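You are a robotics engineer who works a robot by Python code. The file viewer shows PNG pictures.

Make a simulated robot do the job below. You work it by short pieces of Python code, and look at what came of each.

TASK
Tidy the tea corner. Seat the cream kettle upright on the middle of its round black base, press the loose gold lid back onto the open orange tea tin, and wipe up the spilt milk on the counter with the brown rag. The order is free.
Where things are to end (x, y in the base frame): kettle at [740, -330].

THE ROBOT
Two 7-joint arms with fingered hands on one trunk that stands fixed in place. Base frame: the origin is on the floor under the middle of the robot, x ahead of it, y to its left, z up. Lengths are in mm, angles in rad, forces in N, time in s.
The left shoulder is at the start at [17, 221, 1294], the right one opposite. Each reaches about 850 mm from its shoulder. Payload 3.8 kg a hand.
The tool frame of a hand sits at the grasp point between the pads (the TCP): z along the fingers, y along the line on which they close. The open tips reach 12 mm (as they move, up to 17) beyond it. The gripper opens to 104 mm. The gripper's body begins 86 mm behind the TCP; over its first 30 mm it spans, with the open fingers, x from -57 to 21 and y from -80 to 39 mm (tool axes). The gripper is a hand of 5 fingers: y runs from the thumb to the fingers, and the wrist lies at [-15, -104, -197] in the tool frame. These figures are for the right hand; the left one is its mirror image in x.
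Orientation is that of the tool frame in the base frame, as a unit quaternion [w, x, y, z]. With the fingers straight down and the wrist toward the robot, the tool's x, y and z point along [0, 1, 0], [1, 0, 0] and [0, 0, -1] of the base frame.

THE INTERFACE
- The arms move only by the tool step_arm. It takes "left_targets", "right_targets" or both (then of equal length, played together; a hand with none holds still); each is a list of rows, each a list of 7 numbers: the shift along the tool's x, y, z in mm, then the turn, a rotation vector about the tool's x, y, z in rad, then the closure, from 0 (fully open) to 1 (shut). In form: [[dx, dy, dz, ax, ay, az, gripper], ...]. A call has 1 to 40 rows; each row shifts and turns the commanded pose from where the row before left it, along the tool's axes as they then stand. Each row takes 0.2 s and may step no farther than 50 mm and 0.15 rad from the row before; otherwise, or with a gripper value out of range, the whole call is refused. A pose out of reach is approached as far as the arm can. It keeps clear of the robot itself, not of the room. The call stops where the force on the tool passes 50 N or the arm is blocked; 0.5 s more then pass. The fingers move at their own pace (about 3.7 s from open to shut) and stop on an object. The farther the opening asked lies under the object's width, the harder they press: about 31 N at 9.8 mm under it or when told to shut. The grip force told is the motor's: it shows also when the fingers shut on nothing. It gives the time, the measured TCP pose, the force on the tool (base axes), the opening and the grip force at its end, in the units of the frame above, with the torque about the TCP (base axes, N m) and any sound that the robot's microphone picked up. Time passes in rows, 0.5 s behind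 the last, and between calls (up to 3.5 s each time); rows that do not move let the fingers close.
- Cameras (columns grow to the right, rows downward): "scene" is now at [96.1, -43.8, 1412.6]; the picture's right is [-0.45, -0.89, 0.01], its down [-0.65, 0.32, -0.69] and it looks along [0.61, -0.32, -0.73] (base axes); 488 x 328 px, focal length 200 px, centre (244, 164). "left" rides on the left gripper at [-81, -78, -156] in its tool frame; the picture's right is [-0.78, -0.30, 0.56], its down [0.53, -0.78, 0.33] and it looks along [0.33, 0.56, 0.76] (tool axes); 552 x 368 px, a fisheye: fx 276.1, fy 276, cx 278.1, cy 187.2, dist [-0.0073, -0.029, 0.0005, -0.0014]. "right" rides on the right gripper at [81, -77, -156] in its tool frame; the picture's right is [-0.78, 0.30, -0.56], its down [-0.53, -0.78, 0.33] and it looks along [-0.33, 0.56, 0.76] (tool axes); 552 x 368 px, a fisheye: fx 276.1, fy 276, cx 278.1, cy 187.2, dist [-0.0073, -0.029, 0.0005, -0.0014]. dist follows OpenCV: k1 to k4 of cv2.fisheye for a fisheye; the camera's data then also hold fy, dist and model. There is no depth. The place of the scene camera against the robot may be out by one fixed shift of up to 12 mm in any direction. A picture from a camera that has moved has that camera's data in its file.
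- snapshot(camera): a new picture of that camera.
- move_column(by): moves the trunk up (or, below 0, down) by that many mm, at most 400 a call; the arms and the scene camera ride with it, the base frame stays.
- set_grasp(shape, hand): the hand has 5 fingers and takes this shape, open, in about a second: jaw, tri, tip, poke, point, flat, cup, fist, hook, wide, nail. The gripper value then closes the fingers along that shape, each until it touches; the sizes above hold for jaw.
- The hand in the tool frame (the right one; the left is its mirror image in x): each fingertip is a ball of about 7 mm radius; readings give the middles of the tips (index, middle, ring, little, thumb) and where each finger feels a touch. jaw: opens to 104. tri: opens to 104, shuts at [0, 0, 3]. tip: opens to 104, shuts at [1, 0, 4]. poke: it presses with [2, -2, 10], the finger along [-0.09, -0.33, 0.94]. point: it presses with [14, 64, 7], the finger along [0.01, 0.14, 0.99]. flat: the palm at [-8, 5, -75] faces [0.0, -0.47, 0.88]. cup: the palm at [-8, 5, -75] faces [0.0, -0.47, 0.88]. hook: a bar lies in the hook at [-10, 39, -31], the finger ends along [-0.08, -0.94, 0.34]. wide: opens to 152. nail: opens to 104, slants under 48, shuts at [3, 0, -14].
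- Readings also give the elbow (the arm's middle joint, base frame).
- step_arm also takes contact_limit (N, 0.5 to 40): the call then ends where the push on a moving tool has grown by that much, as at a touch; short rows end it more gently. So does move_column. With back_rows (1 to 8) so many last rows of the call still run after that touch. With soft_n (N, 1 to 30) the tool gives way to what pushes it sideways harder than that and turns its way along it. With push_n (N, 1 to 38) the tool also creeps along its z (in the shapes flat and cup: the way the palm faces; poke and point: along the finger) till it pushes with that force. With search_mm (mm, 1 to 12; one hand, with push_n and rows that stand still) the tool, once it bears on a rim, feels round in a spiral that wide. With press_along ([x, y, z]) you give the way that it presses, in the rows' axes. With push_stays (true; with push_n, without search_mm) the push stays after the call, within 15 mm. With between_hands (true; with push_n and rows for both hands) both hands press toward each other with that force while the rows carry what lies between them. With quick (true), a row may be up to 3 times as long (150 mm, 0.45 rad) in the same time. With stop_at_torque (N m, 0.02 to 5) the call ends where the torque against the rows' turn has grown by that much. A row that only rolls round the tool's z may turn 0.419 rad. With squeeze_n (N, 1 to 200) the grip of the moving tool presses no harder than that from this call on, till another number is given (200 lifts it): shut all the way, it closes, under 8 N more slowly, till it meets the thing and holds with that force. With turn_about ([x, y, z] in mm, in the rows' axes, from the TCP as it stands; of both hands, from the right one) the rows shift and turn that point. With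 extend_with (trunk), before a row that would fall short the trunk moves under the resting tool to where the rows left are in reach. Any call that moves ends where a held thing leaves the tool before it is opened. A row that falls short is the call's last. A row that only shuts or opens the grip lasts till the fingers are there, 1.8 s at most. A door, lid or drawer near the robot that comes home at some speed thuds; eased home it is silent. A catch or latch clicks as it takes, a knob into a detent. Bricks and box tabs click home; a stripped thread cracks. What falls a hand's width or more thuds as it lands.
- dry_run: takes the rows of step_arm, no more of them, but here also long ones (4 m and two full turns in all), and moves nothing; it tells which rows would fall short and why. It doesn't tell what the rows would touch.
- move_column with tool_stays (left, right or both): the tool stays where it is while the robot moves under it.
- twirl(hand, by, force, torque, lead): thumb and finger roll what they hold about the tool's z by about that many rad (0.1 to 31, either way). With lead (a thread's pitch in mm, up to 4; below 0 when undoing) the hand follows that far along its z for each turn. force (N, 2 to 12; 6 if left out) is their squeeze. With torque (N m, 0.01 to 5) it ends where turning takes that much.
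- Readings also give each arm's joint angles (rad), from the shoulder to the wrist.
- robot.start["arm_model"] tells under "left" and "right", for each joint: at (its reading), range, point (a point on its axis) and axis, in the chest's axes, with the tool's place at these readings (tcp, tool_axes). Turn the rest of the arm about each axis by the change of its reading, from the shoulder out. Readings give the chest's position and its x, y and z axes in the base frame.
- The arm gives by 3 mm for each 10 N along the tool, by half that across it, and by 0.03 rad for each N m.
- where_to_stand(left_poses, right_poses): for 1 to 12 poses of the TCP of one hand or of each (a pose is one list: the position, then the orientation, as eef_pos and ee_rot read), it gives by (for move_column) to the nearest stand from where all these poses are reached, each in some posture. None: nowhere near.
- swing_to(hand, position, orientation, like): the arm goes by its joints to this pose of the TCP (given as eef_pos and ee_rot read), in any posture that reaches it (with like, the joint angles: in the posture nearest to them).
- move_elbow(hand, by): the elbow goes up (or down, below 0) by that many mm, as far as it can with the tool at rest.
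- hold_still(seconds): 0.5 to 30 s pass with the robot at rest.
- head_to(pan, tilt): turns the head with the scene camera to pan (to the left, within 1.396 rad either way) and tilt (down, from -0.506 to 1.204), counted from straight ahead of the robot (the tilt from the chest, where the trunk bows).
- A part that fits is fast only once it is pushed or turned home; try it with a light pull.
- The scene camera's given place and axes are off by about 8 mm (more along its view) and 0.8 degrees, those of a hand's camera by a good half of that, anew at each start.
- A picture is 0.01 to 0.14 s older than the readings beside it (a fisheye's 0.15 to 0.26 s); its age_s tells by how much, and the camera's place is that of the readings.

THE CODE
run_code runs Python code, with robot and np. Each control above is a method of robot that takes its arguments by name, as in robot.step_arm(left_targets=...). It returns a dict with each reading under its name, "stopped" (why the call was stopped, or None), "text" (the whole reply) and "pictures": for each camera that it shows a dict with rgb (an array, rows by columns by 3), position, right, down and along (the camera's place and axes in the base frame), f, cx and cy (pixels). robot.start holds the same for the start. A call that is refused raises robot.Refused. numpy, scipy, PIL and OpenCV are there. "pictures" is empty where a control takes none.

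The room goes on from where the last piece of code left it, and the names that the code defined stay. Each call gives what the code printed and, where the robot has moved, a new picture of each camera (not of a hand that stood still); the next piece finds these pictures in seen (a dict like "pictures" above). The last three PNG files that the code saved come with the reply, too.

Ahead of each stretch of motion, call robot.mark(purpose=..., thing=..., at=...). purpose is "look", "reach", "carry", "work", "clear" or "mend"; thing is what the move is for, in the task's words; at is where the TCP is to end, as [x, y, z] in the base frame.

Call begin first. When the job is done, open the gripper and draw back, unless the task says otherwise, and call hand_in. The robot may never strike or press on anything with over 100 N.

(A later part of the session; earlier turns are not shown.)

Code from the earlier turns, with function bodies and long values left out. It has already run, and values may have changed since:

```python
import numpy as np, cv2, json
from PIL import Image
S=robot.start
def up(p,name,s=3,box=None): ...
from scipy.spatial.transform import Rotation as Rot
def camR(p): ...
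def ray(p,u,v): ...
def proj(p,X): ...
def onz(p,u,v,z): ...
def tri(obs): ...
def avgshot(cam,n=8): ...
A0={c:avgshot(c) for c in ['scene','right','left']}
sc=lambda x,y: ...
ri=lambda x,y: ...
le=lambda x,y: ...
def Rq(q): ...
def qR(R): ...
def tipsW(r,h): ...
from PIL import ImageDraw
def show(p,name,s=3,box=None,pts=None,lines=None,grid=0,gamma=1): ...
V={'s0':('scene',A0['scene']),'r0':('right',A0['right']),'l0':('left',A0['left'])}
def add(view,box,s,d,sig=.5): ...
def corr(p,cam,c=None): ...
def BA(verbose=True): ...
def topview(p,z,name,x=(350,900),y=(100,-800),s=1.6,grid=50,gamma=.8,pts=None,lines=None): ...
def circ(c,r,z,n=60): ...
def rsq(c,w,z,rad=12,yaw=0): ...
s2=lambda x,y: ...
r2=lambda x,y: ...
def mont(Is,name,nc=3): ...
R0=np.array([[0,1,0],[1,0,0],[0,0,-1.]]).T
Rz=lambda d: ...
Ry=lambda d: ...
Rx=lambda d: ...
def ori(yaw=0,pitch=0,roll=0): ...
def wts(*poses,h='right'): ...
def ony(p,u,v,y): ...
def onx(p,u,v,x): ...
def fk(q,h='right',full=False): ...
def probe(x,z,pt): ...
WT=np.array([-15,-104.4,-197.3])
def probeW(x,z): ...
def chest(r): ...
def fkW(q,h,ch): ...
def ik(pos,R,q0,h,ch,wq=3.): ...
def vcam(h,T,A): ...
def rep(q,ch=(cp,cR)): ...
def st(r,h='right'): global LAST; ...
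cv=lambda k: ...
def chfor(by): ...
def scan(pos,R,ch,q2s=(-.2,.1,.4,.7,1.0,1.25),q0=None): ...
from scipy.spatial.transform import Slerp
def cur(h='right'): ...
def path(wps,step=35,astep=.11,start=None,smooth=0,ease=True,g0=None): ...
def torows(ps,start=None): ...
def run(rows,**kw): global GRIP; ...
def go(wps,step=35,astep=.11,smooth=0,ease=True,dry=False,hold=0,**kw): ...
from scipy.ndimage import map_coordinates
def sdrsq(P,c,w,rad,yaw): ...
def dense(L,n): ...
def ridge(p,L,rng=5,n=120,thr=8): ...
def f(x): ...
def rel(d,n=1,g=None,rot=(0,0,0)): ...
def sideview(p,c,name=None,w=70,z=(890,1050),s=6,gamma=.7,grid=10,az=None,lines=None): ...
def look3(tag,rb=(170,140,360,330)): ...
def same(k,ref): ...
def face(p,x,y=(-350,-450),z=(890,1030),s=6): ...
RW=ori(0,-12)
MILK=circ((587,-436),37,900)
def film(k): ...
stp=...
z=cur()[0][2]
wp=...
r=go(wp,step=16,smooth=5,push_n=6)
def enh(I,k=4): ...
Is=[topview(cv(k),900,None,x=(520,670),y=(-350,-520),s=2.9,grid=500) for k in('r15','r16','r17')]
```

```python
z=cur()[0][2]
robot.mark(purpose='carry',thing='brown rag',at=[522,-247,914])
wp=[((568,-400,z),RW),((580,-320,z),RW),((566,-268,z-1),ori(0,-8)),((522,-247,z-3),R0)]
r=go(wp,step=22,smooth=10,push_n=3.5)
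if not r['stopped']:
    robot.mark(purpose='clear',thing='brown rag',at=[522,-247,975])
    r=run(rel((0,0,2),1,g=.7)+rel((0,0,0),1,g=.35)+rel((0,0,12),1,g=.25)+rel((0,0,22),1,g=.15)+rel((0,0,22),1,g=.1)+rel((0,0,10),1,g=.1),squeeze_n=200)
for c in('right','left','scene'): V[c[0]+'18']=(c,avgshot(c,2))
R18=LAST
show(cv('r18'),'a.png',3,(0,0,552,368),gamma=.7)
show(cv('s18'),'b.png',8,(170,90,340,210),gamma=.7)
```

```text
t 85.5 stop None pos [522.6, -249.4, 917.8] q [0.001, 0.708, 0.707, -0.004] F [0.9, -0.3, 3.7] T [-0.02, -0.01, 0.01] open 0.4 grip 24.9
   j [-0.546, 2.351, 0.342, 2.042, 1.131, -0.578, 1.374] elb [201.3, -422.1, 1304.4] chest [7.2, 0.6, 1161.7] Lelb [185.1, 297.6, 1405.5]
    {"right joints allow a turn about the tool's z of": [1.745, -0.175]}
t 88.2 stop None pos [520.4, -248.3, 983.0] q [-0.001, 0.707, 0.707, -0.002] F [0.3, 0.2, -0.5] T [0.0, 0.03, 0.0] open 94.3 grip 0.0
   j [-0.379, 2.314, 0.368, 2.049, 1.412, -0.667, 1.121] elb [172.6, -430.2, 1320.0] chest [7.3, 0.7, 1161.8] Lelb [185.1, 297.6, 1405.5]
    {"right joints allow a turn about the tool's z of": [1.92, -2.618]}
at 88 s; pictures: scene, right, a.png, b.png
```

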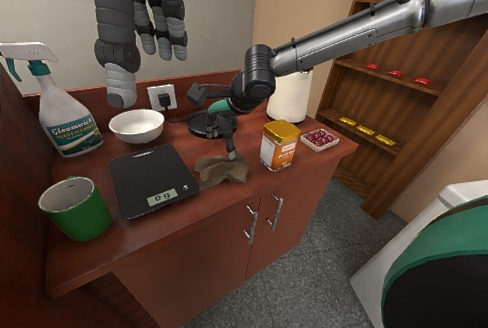

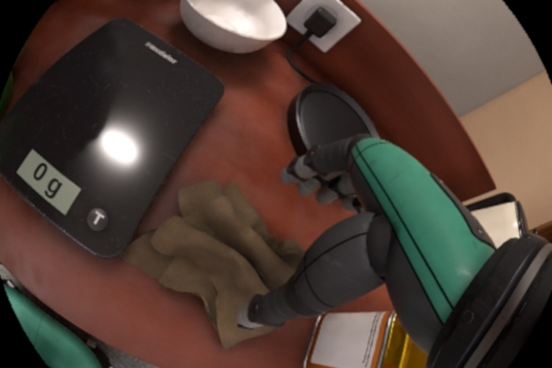

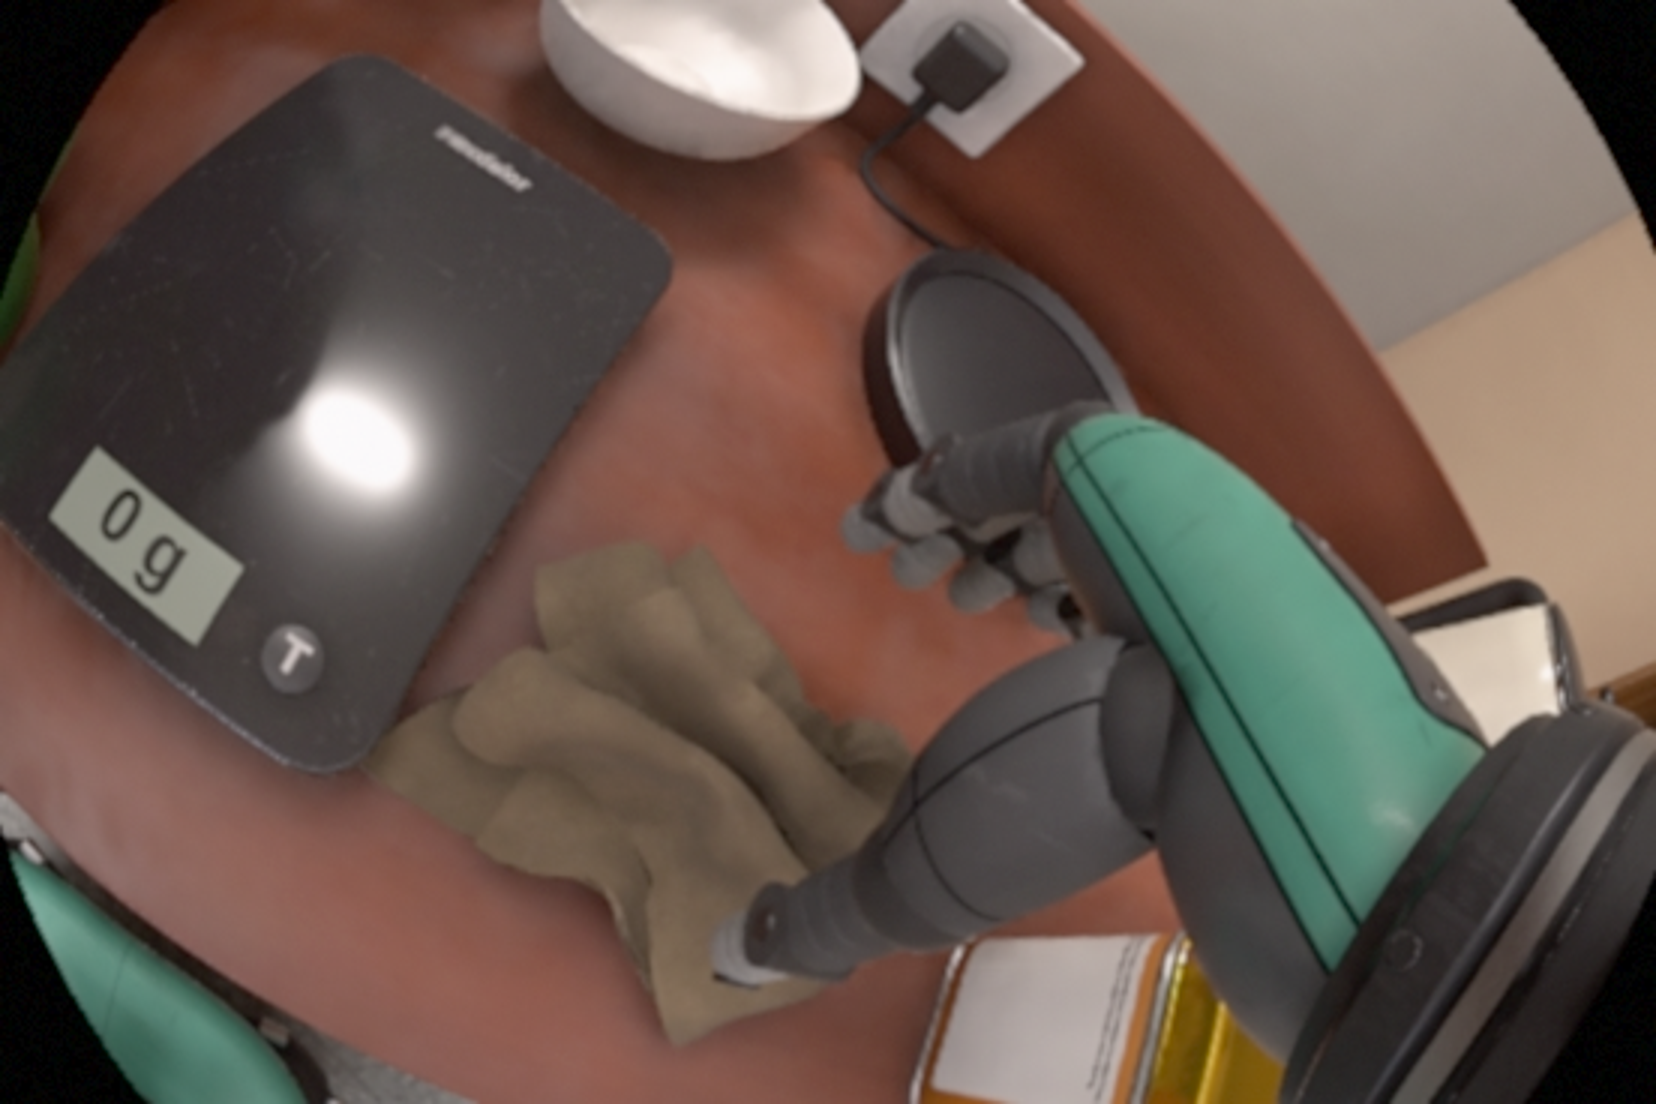

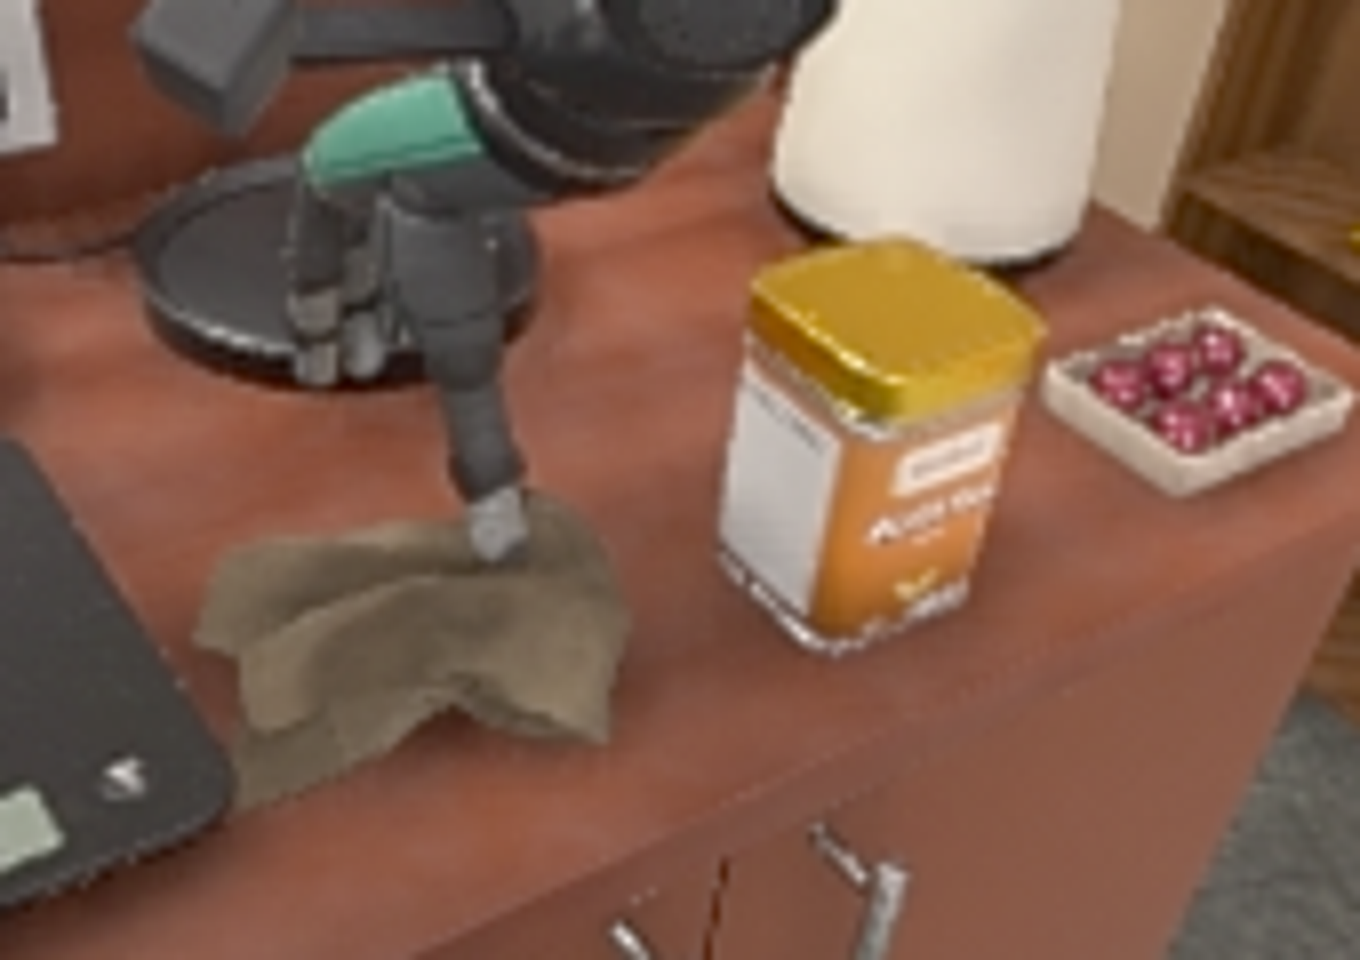

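```python
K=(675,-630)
mont([sideview(cv(k),K,w=130,z=(870,1150),s=1.9,grid=20) for k in('r2','r3','r11','r18','s2','l1')],'a.png',3)
mont([topview(cv(k),z,None,x=(630,850),y=(-220,-440),s=1.7,grid=20,lines=[circ((738,-329),r_,0)]) for z,r_ in ((900,88),(912,80),(920,88)) for k in('r2','r5','l2','l0')],'b.png',4)
for k in('r2','r3','r11','r18','s2','l1'): print(k,cv(k)['position'])
```

```text
r2 [ 377.31 -407.33 1169.17]
r3 [ 384.01 -411.93 1087.67]
r11 [ 395.72 -325.46 1173.57]
r18 [ 445.9  -168.24 1137.36]
s2 [ 153.12  -52.12 1279.94]
l1 [ 232.51 -114.37 1515.14]
at 88 s; pictures: a.png, b.png
```

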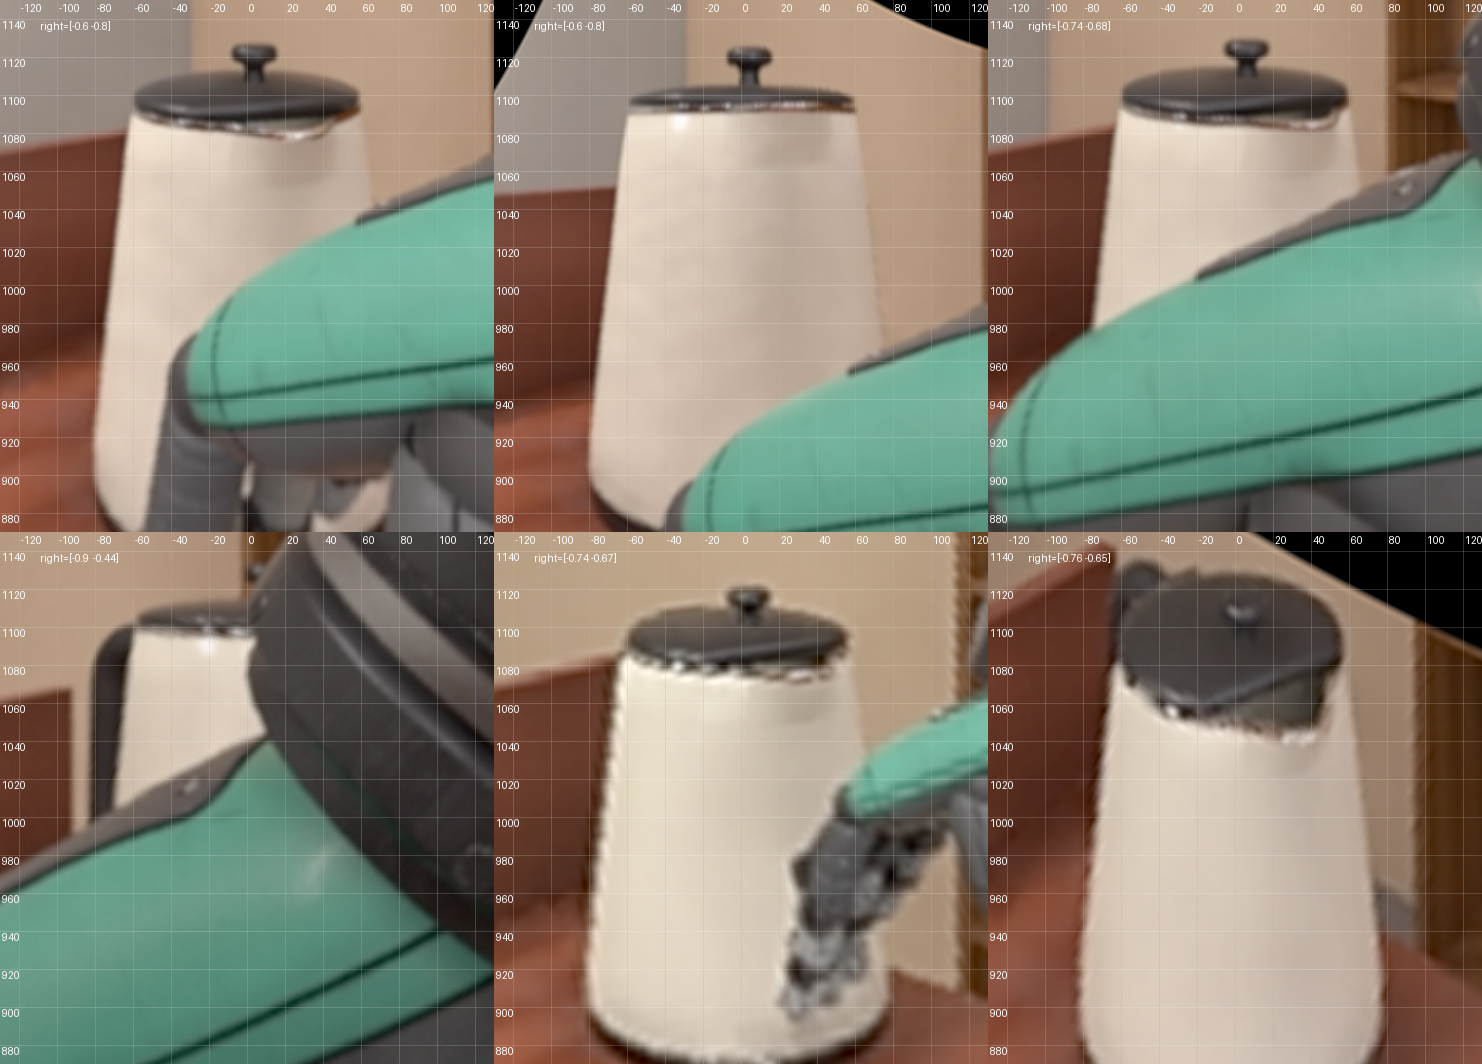

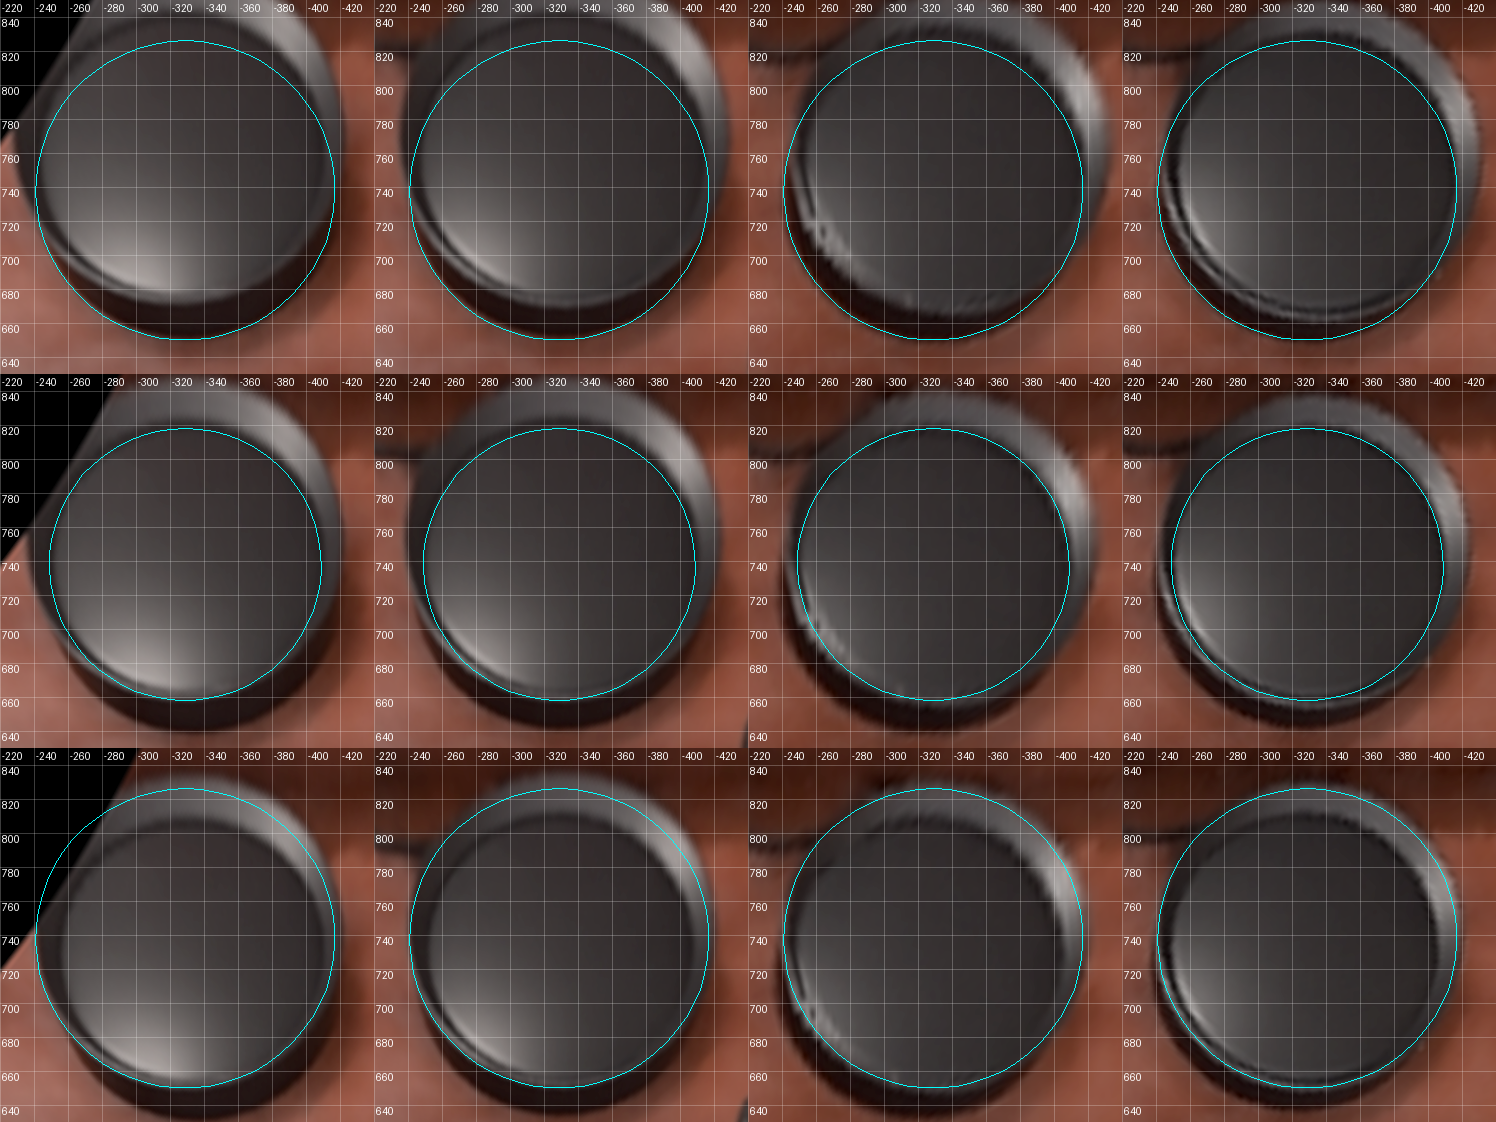

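```python
robot.mark(purpose='reach',thing='cream kettle',at=[672,-630,1060])
r=robot.set_grasp(shape='wide',hand='right'); st(r); GRIP=0.; print(r['right_fingertips'])
V['r19']=('right',avgshot('right',3)); R19=LAST
def toolcam(p):
    q=dict(p); q['position']=np.array([81.5,-77.3,-156.]); q['right'],q['down'],q['along']=(Rq(S['right_ee_rot']).T@camR(A0['right'])).T
    return corr(q,'right')
def toolview(p,x,s=3,cs=(),tips=None):
    q=toolcam(p); Y,Z=np.meshgrid(np.arange(-120,120,1/s),np.arange(100,-130,-1/s))
    uv=proj(q,np.c_[np.full(Y.size,x),Y.ravel(),Z.ravel()]).astype(np.float32)
    im=cv2.remap(p['rgb'],uv[:,0].reshape(Y.shape),uv[:,1].reshape(Y.shape),cv2.INTER_CUBIC); I=Image.fromarray((255*(im/255.)**.6).astype(np.uint8)); D=ImageDraw.Draw(I,'RGBA')
    for g in range(-120,121,20):
        D.line([((g+120)*s,0),((g+120)*s,I.height)],fill=(255,255,255,60)); D.text(((g+120)*s+2,2),str(g))
        D.line([(0,(100-g)*s),(I.width,(100-g)*s)],fill=(255,255,255,60)); D.text((2,(100-g)*s),str(g))
    for cy,cz,r_ in list(cs)+[(t[1],t[2],7) for t in (tips or [])]: D.ellipse([(cy-r_+120)*s,(100-cz-r_)*s,(cy+r_+120)*s,(100-cz+r_)*s],outline=(0,255,255,255))
    return I
mont([toolview(V['r19'][1],0,cs=[(3,0,63)],tips=r['right_fingertips']),toolview(A0['right'],0,tips=S['right_fingertips'])],'a.png',2)
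show(cv('r19'),'b.png',3,(150,50,552,368),gamma=.6)
p=avgshot('scene',2); show(p,'c.png',8,(170,50,300,200),gamma=.6)
```

```text
t 89.1 stop None pos [520.4, -248.2, 982.5] q [-0.002, 0.707, 0.707, -0.002] F [0.2, -0.2, -0.1] T [-0.01, 0.0, 0.03] open 150.7 grip 0.0
   j [-0.38, 2.316, 0.368, 2.049, 1.412, -0.665, 1.122] elb [171.2, -429.4, 1323.8] chest [7.4, 0.7, 1161.8] Lelb [185.1, 297.6, 1405.5]
[[5.9, 80.8, -12.6], [-10.5, 82.0, -12.4], [-26.6, 82.0, -14.6], [-44.2, 73.3, -32.8], [-1.9, -83.4, -13.6]]
at 89 s; pictures: scene, right, a.png, b.png, c.png
```

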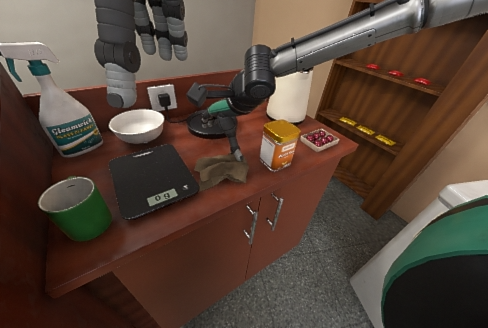

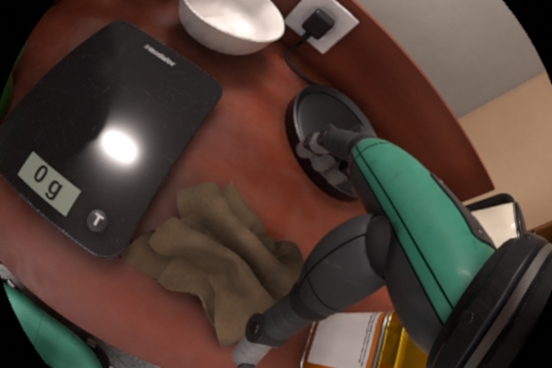

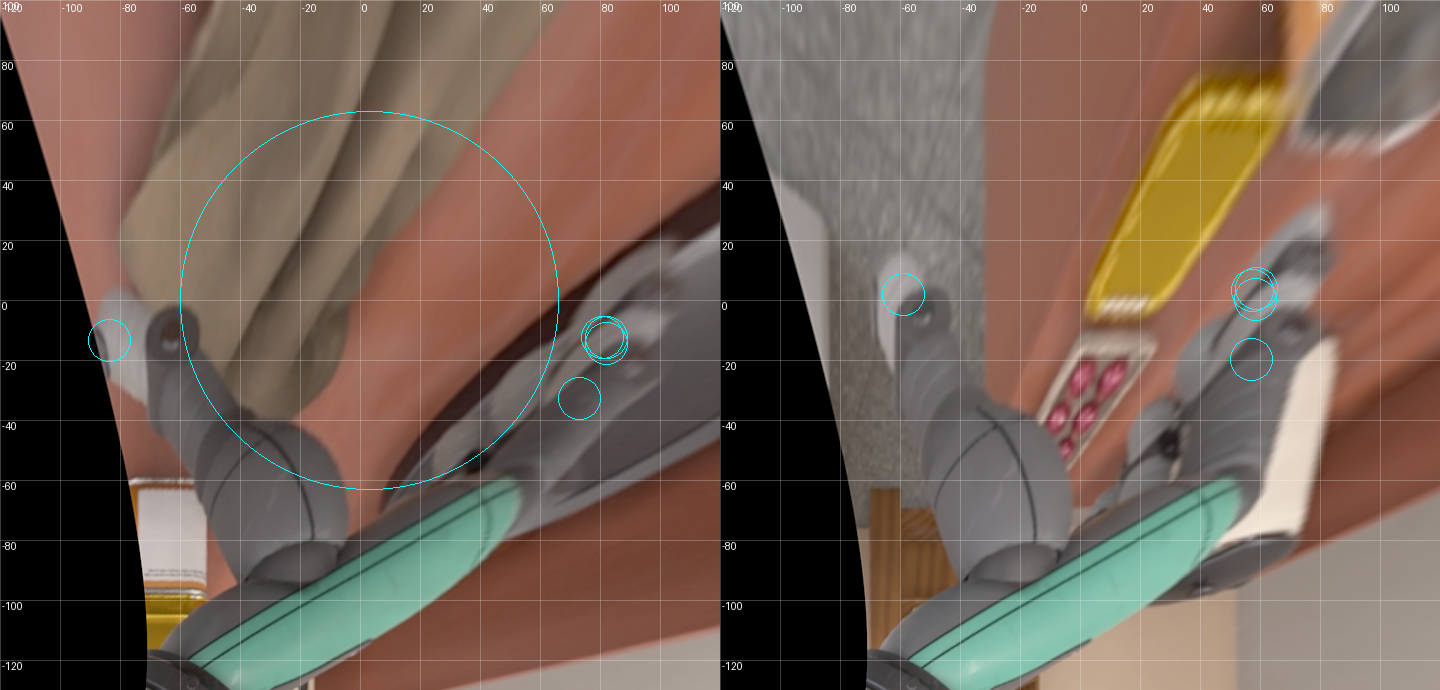

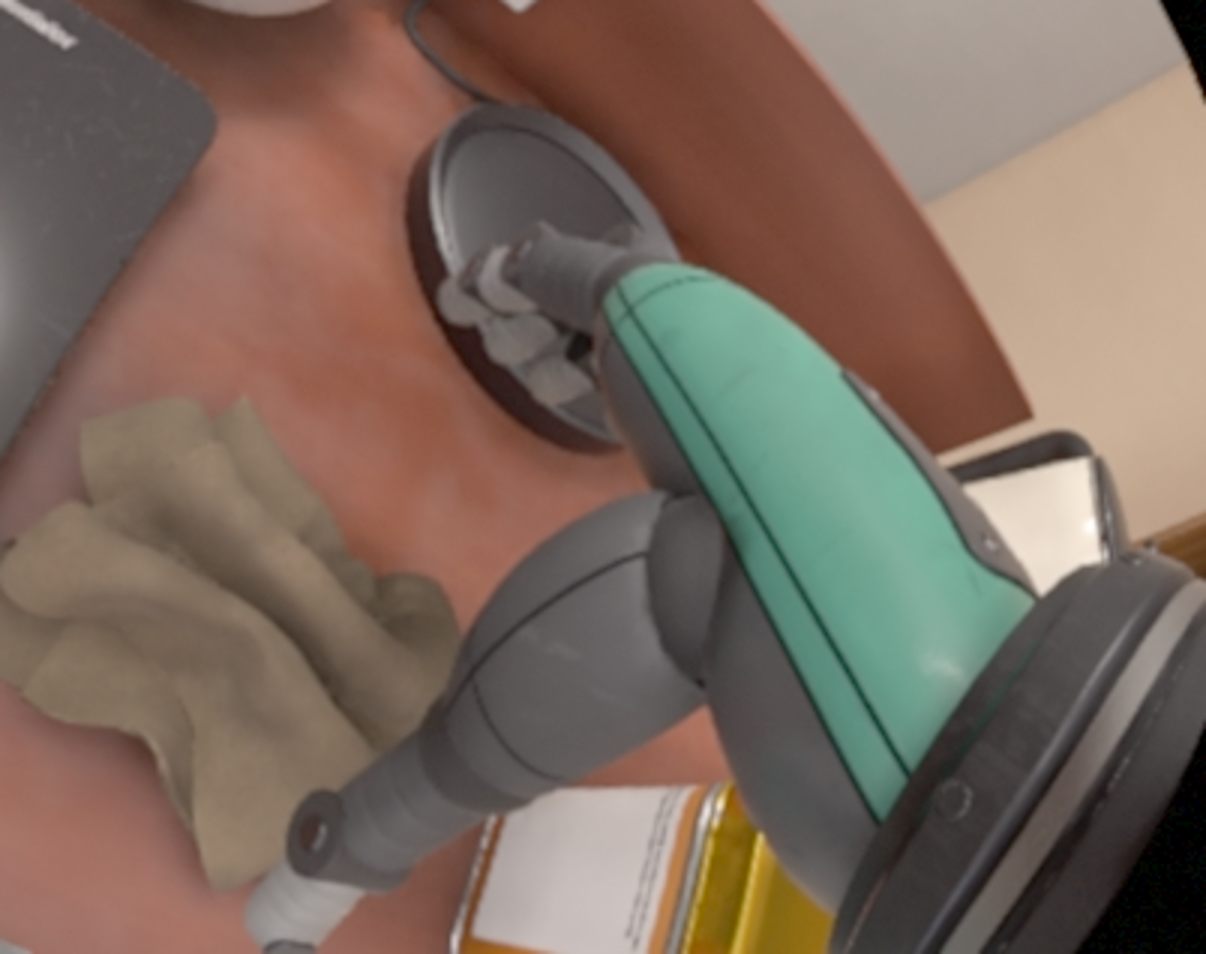

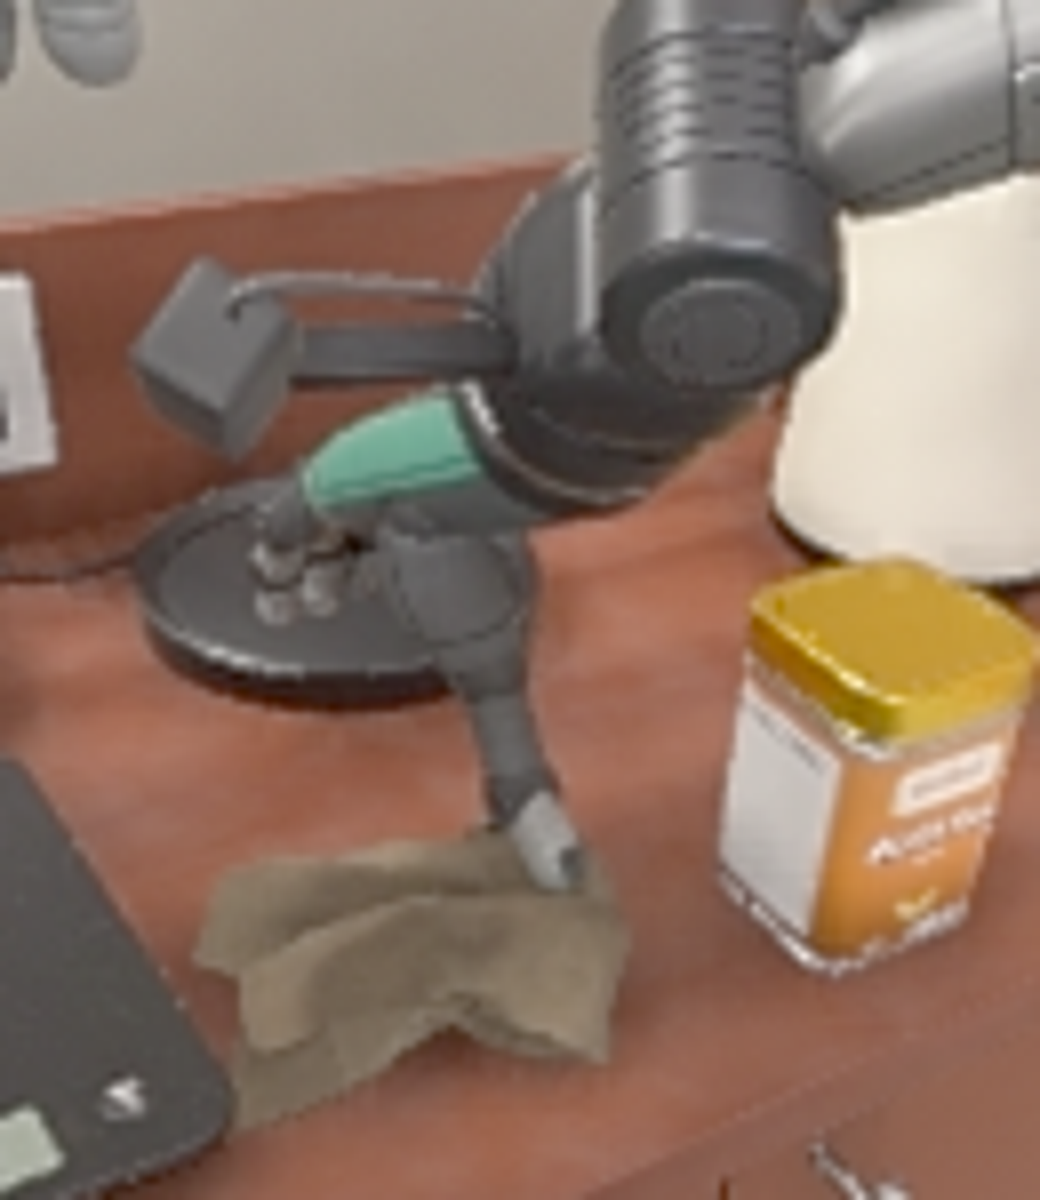

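```python
mont([topview(cv(k),1090,None,x=(570,810),y=(-520,-740),s=2.2,grid=20,gamma=.6,lines=[circ(K,60,0),circ(K,72,0)]) for k in('l1','s0','s1','r0','r2','s2')],'a.png',3)
mont([sideview(cv(k),K,w=90,z=(1000,1140),s=4,grid=10,gamma=1.6) for k in('r3','r4','r11','r7')],'b.png',2)
```

```text
at 89 s; pictures: a.png, b.png
```

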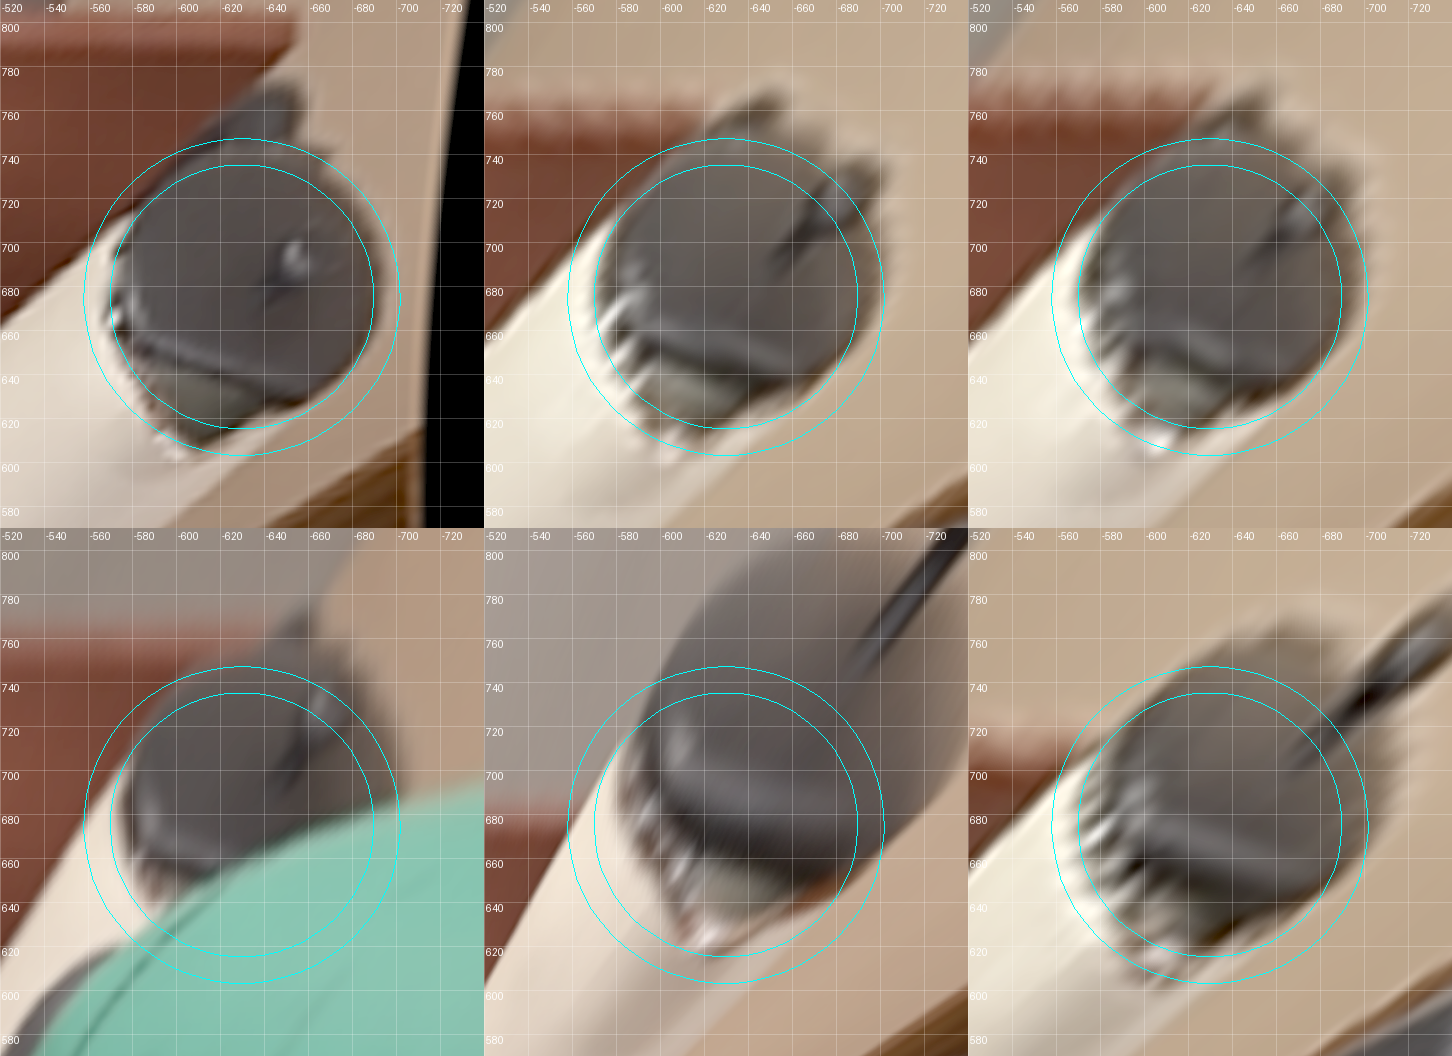

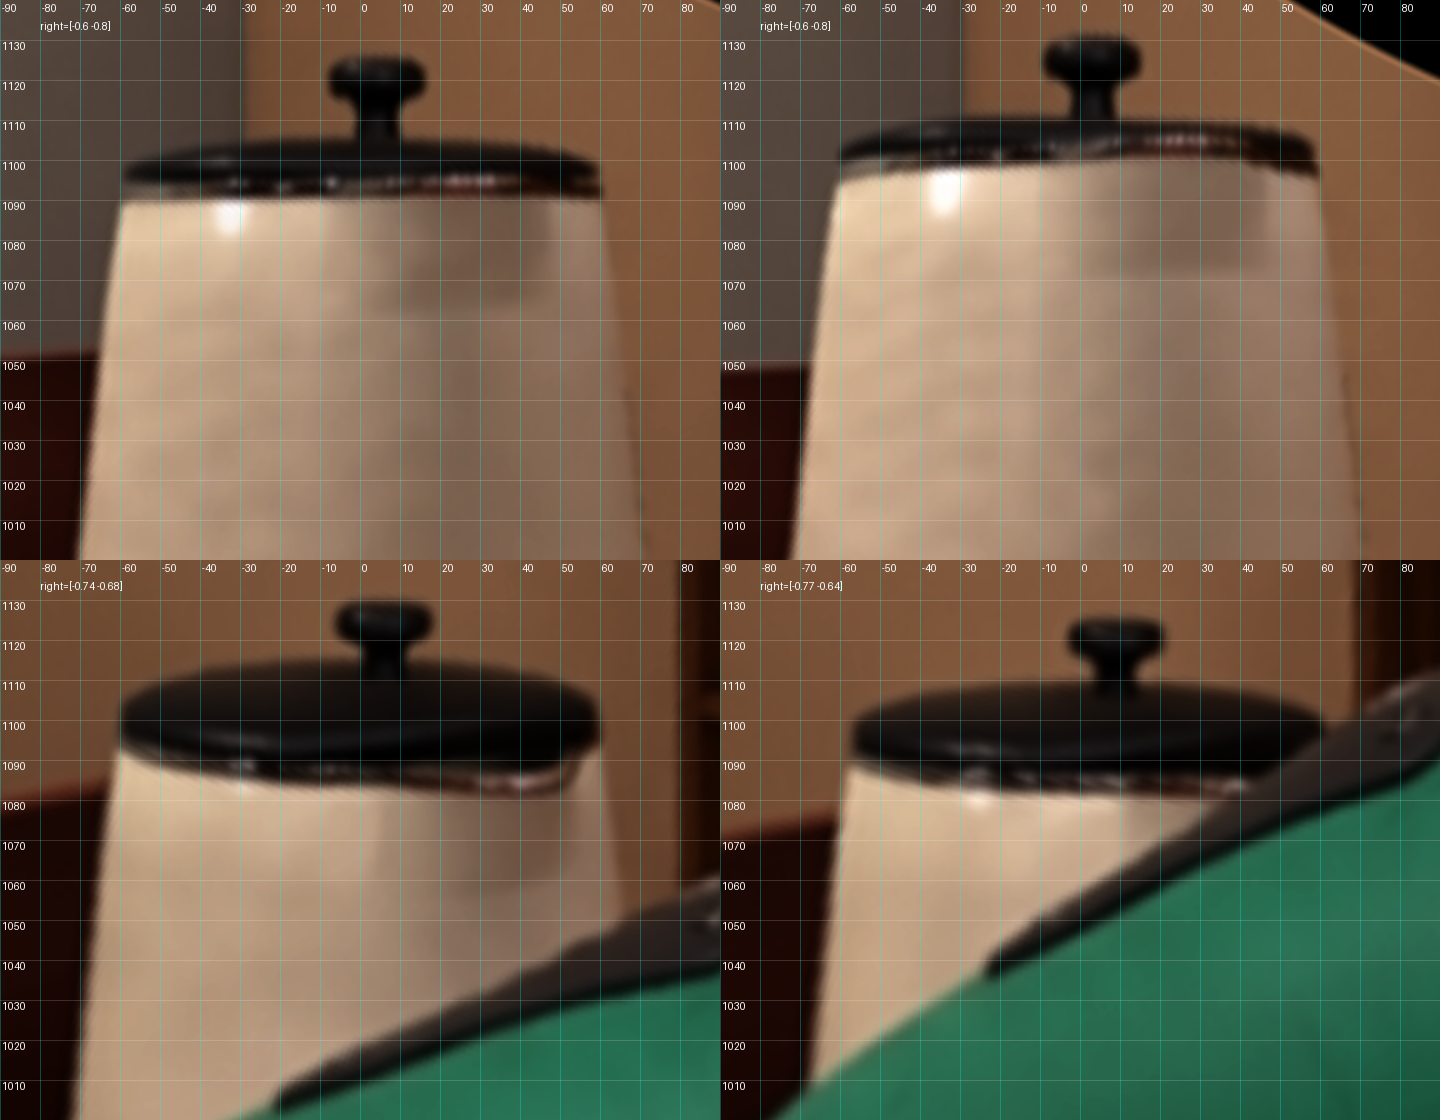

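```python
K=np.array([675,-631.]); B=np.array([738.5,-329.])
npalm=np.array([0,-.47,.88]); npalm/=np.linalg.norm(npalm)
TILT=Rot.from_rotvec(np.cross([1,0,0],npalm)*np.radians(6)).as_matrix()
def RK(yaw): return ori(yaw,90,90)@TILT
def kp(c,yaw,z,off=(5,-2)):
    R=ori(yaw,90,90); return np.array([c[0],c[1],z])-R@np.array([0,off[0],off[1]]),RK(yaw)
ZG=1073
print(RK(-7).T)
ch=chest(LAST)
for nm,ps in dict(pre=kp(K,-7,ZG,(5,70)),grasp=kp(K,-7,ZG),p_7=kp(B,-7,ZG+11),p15=kp(B,15,ZG+11),p40=kp(B,40,ZG+11)).items():
    print(nm,ps[0],'wrist',ps[0]+ps[1]@WT); scan(*ps,ch,q2s=(.1,.4,.7,1.0,1.2))
p0,Rn=cur(); sl=Slerp([0,1],Rot.from_matrix([Rn,RK(-7)]))
for yaw in (-7,15,40):
    seq=[((545,-290,1050),sl(.15).as_matrix()),((560,-450,1085),sl(.55).as_matrix()),kp(K,-7,ZG,(5,100)),kp(K,-7,ZG),kp(K,-7,ZG+35),kp(B,yaw,ZG+35),kp(B,yaw,ZG+11),kp(B,yaw,ZG+30,(5,100))]
    rows=torows([(np.array(a,float),b,0) for a,b in seq]); print(yaw,robot.dry_run(right_targets=rows)['text'])
```

```text
[[ 0.1   0.04  0.99]
 [-0.12 -0.99  0.05]
 [ 0.99 -0.12 -0.09]]
pre [ 606.13 -617.51 1073.  ] wrist [ 422.2  -490.16 1071.13]
     [ 0.71  0.1   0.74  1.62 -0.17 -0.59  1.31] [ 224. -269.  928.]
     [ 0.5   0.4   0.48  1.62 -0.27 -0.66  1.86] [ 167. -347.  921.]
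     [ 0.36  0.7   0.27  1.62 -0.3  -0.74  2.29] [ 125. -415.  951.]
     [ 0.28  1.    0.07  1.62 -0.27 -0.82  2.67] [ 100. -467. 1007.]
     [ 0.29  1.2  -0.1   1.62 -0.23 -0.87  2.9 ] [  93. -491. 1054.]
grasp [ 677.59 -626.28 1073.  ] wrist [ 493.66 -498.93 1071.13]
     [ 0.97  0.1   0.79  1.28 -0.32 -0.41  1.27] [ 275. -270.  979.]
     [ 0.76  0.4   0.39  1.28 -0.44 -0.54  1.94] [ 225. -344.  959.]
     [ 0.68  0.7   0.04  1.28 -0.4  -0.65  2.38] [ 189. -409.  983.]
     [ 0.68  0.7   0.04  1.28  2.74  0.65 -0.76] [ 189. -409.  983.]
     [ 0.77  1.   -0.4   1.28 -0.3  -0.75  2.78] [ 168. -460. 1038.]
p_7 [ 741.09 -324.28 1084.  ] wrist [ 557.16 -196.93 1082.13]
     [ 0.83  0.1  -0.18  1.38 -0.99 -1.05  2.45] [ 258. -244.  954.]
     [ 0.83  0.1  -0.18  1.38  2.16  1.05 -0.7 ] [ 258. -244.  954.]
     [ 0.96  0.4  -0.57  1.38 -0.68 -1.27  2.66] [ 266. -319.  989.]
     [ 0.96  0.4  -0.57  1.38  2.46  1.27 -0.48] [ 266. -319.  989.]
p15 [ 739.14 -323.65 1084.  ] wrist [ 520.89 -274.48 1082.13]
     [ 0.71  0.1   0.06  1.56 -0.45 -0.68  1.9 ] [ 230. -251.  929.]
     [ 0.73  0.4  -0.22  1.56 -0.41 -0.8   2.26] [ 224. -328.  949.]
     [ 0.88  0.7  -0.6   1.56 -0.32 -0.9   2.63] [ 225. -396. 1003.]
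p40 [ 736.82 -323.88 1084.  ] wrist [ 518.24 -371.55 1082.13]
     [ 0.77  0.1   0.34  1.47  0.58 -0.72  0.87] [ 243. -259.  941.]
     [ 0.71  0.4   0.04  1.47  0.61 -0.56  1.25] [ 219. -335.  949.]
     [ 0.76  0.7  -0.29  1.47  0.51 -0.41  1.74] [ 204. -402.  988.]
     [ 1.06  1.   -0.88  1.47  0.06 -0.31  2.63] [ 200. -454. 1066.]
-7 every row is in reach
right fingertips at the last pose, as now bent (base frame): [[619.0, -389.0, 1116.0], [618.0, -392.0, 1099.0], [614.0, -391.0, 1083.0], [596.0, -381.0, 1068.0], [636.0, -227.0, 1099.0]]
15 every row is in reach
right fingertips at the last pose, as now bent (base frame): [[651.0, -430.0, 1116.0], [651.0, -433.0, 1099.0], [647.0, -434.0, 1084.0], [627.0, -431.0, 1068.0], [606.0, -273.0, 1099.0]]
40 every row is in reach
right fingertips at the last pose, as now bent (base frame): [[702.0, -458.0, 1116.0], [704.0, -461.0, 1099.0], [700.0, -463.0, 1084.0], [681.0, -469.0, 1068.0], [595.0, -334.0, 1100.0]]
at 89 s; pictures: scene
```

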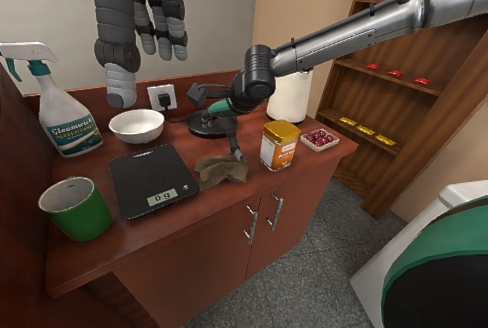

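```python
HS=[(t[0],t[1],t[2],9) for t in R19['right_fingertips']]+[(0,-52,-50,14),(0,-30,-78,20)]+[(x,75,-45,12) for x in(10,-10,-28,-46)]+[(x,y,z_,16) for x in (8,-15,-42) for y,z_ in((28,-75),(0,-93),(-30,-110))]+[(-15,-57,-134,40),(-15,-104,-197,62),(84,-82,-163,28),(45,-72,-155,14)]
HS=np.array(HS,float)
RL=Rq(LAST['left_ee_rot']); LH=np.array(LAST['left_eef_pos'])+np.array(LAST['left_fingertips']+[[-8,66,-35],[-8,30,-75],[0,-30,-75],[-84,-82,-163]])@RL.T; LR=np.array([9]*5+[12,18,20,28])
def clear(ps,kc=K):
    out=[]
    for p_,R,*_ in ps:
        W=p_+HS[:,:3]@R.T; r_=HS[:,3]
        dt=(np.linalg.norm(np.maximum(np.abs(W-[472,-401,957])-[40,40,57],0),axis=1)-r_).min()
        rr=np.hypot(W[:,0]-kc[0],W[:,1]-kc[1])-np.interp(W[:,2],[915,1090],[80,60]); dk=(np.hypot(np.maximum(rr,0),np.maximum(W[:,2]-1105,0))-r_).min()
        dl=(np.linalg.norm(W[:,None]-LH[None],axis=2)-r_[:,None]-LR[None]).min()
        out.append([dt,dk,dl,*(p_+R@WT)])
    return np.array(out)
w=[((535,-275,1050),sl(.12).as_matrix(),0),((545,-400,1092),sl(.5).as_matrix()),((556,-560,1085),sl(.93).as_matrix()),kp(K,-7,ZG,(5,108)),kp(K,-7,ZG,(5,65))]
ps=path(w,step=36,astep=.125,smooth=14); print(clear(ps).round()); go(w,step=36,astep=.125,smooth=14,dry=True)
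```

```text
[[  77.  258.   52.  413. -272. 1193.]
 [  89.  243.   47.  405. -287. 1214.]
 [  90.  224.   55.  396. -302. 1225.]
 [  80.  202.   69.  384. -319. 1221.]
 [  70.  182.   83.  373. -335. 1215.]
 [  62.  163.   99.  364. -350. 1208.]
 [  55.  147.  116.  355. -362. 1201.]
 [  50.  133.  132.  348. -374. 1194.]
 [  49.  119.  149.  343. -384. 1186.]
 [  46.  103.  167.  339. -394. 1174.]
 [  45.   88.  186.  337. -404. 1160.]
 [  44.   77.  205.  337. -413. 1146.]
 [  44.   67.  224.  338. -421. 1133.]
 [  46.   61.  242.  341. -429. 1121.]
 [  49.   57.  258.  346. -436. 1110.]
 [  54.   58.  268.  353. -443. 1100.]
 [  41.   62.  279.  362. -452. 1090.]
 [  29.   66.  300.  376. -471. 1079.]
 [  19.   60.  316.  398. -486. 1071.]
 [  15.   45.  321.  417. -489. 1071.]
 [  14.   38.  323.  427. -491. 1071.]]
21 every row is in reach
right fingertips at the last pose, as now bent (base frame): [[591.0, -696.0, 1088.0], [590.0, -699.0, 1071.0], [585.0, -698.0, 1055.0], [568.0, -688.0, 1039.0], [608.0, -534.0, 1071.0]]
at 89 s; pictures: scene
```

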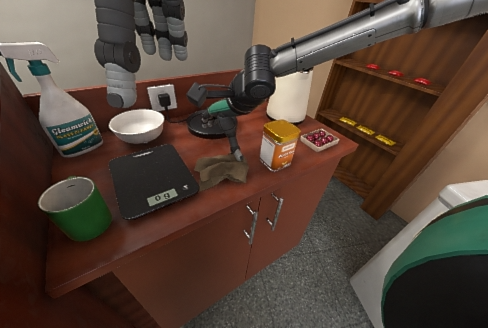

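```python
TC=toolcam(A0['right'])
def rcam(p_,R):
    q=dict(TC); q['position']=p_+R@TC['position']; q['right'],q['down'],q['along']=(R@camR(TC)).T; return q
I=show(cv('r19'),None,2.5); D=ImageDraw.Draw(I)
for i,(p_,R,g) in enumerate(ps):
    if i%2==0:
        c=rcam(p_,R); uv=proj(c,MILK)*2.5; D.line([tuple(x) for x in uv],fill=(0,255,255)); D.text(tuple(uv.mean(0)),str(i)); print(i,c['position'].round())
I.save('a.png')
```

```text
0 [ 448. -177. 1153.]
2 [ 449. -210. 1202.]
4 [ 441. -251. 1211.]
6 [ 434. -290. 1217.]
8 [ 428. -326. 1221.]
10 [ 423. -364. 1213.]
12 [ 420. -401. 1202.]
14 [ 419. -436. 1190.]
16 [ 422. -472. 1179.]
18 [ 447. -517. 1163.]
20 [ 476. -522. 1163.]
at 89 s; pictures: a.png
```

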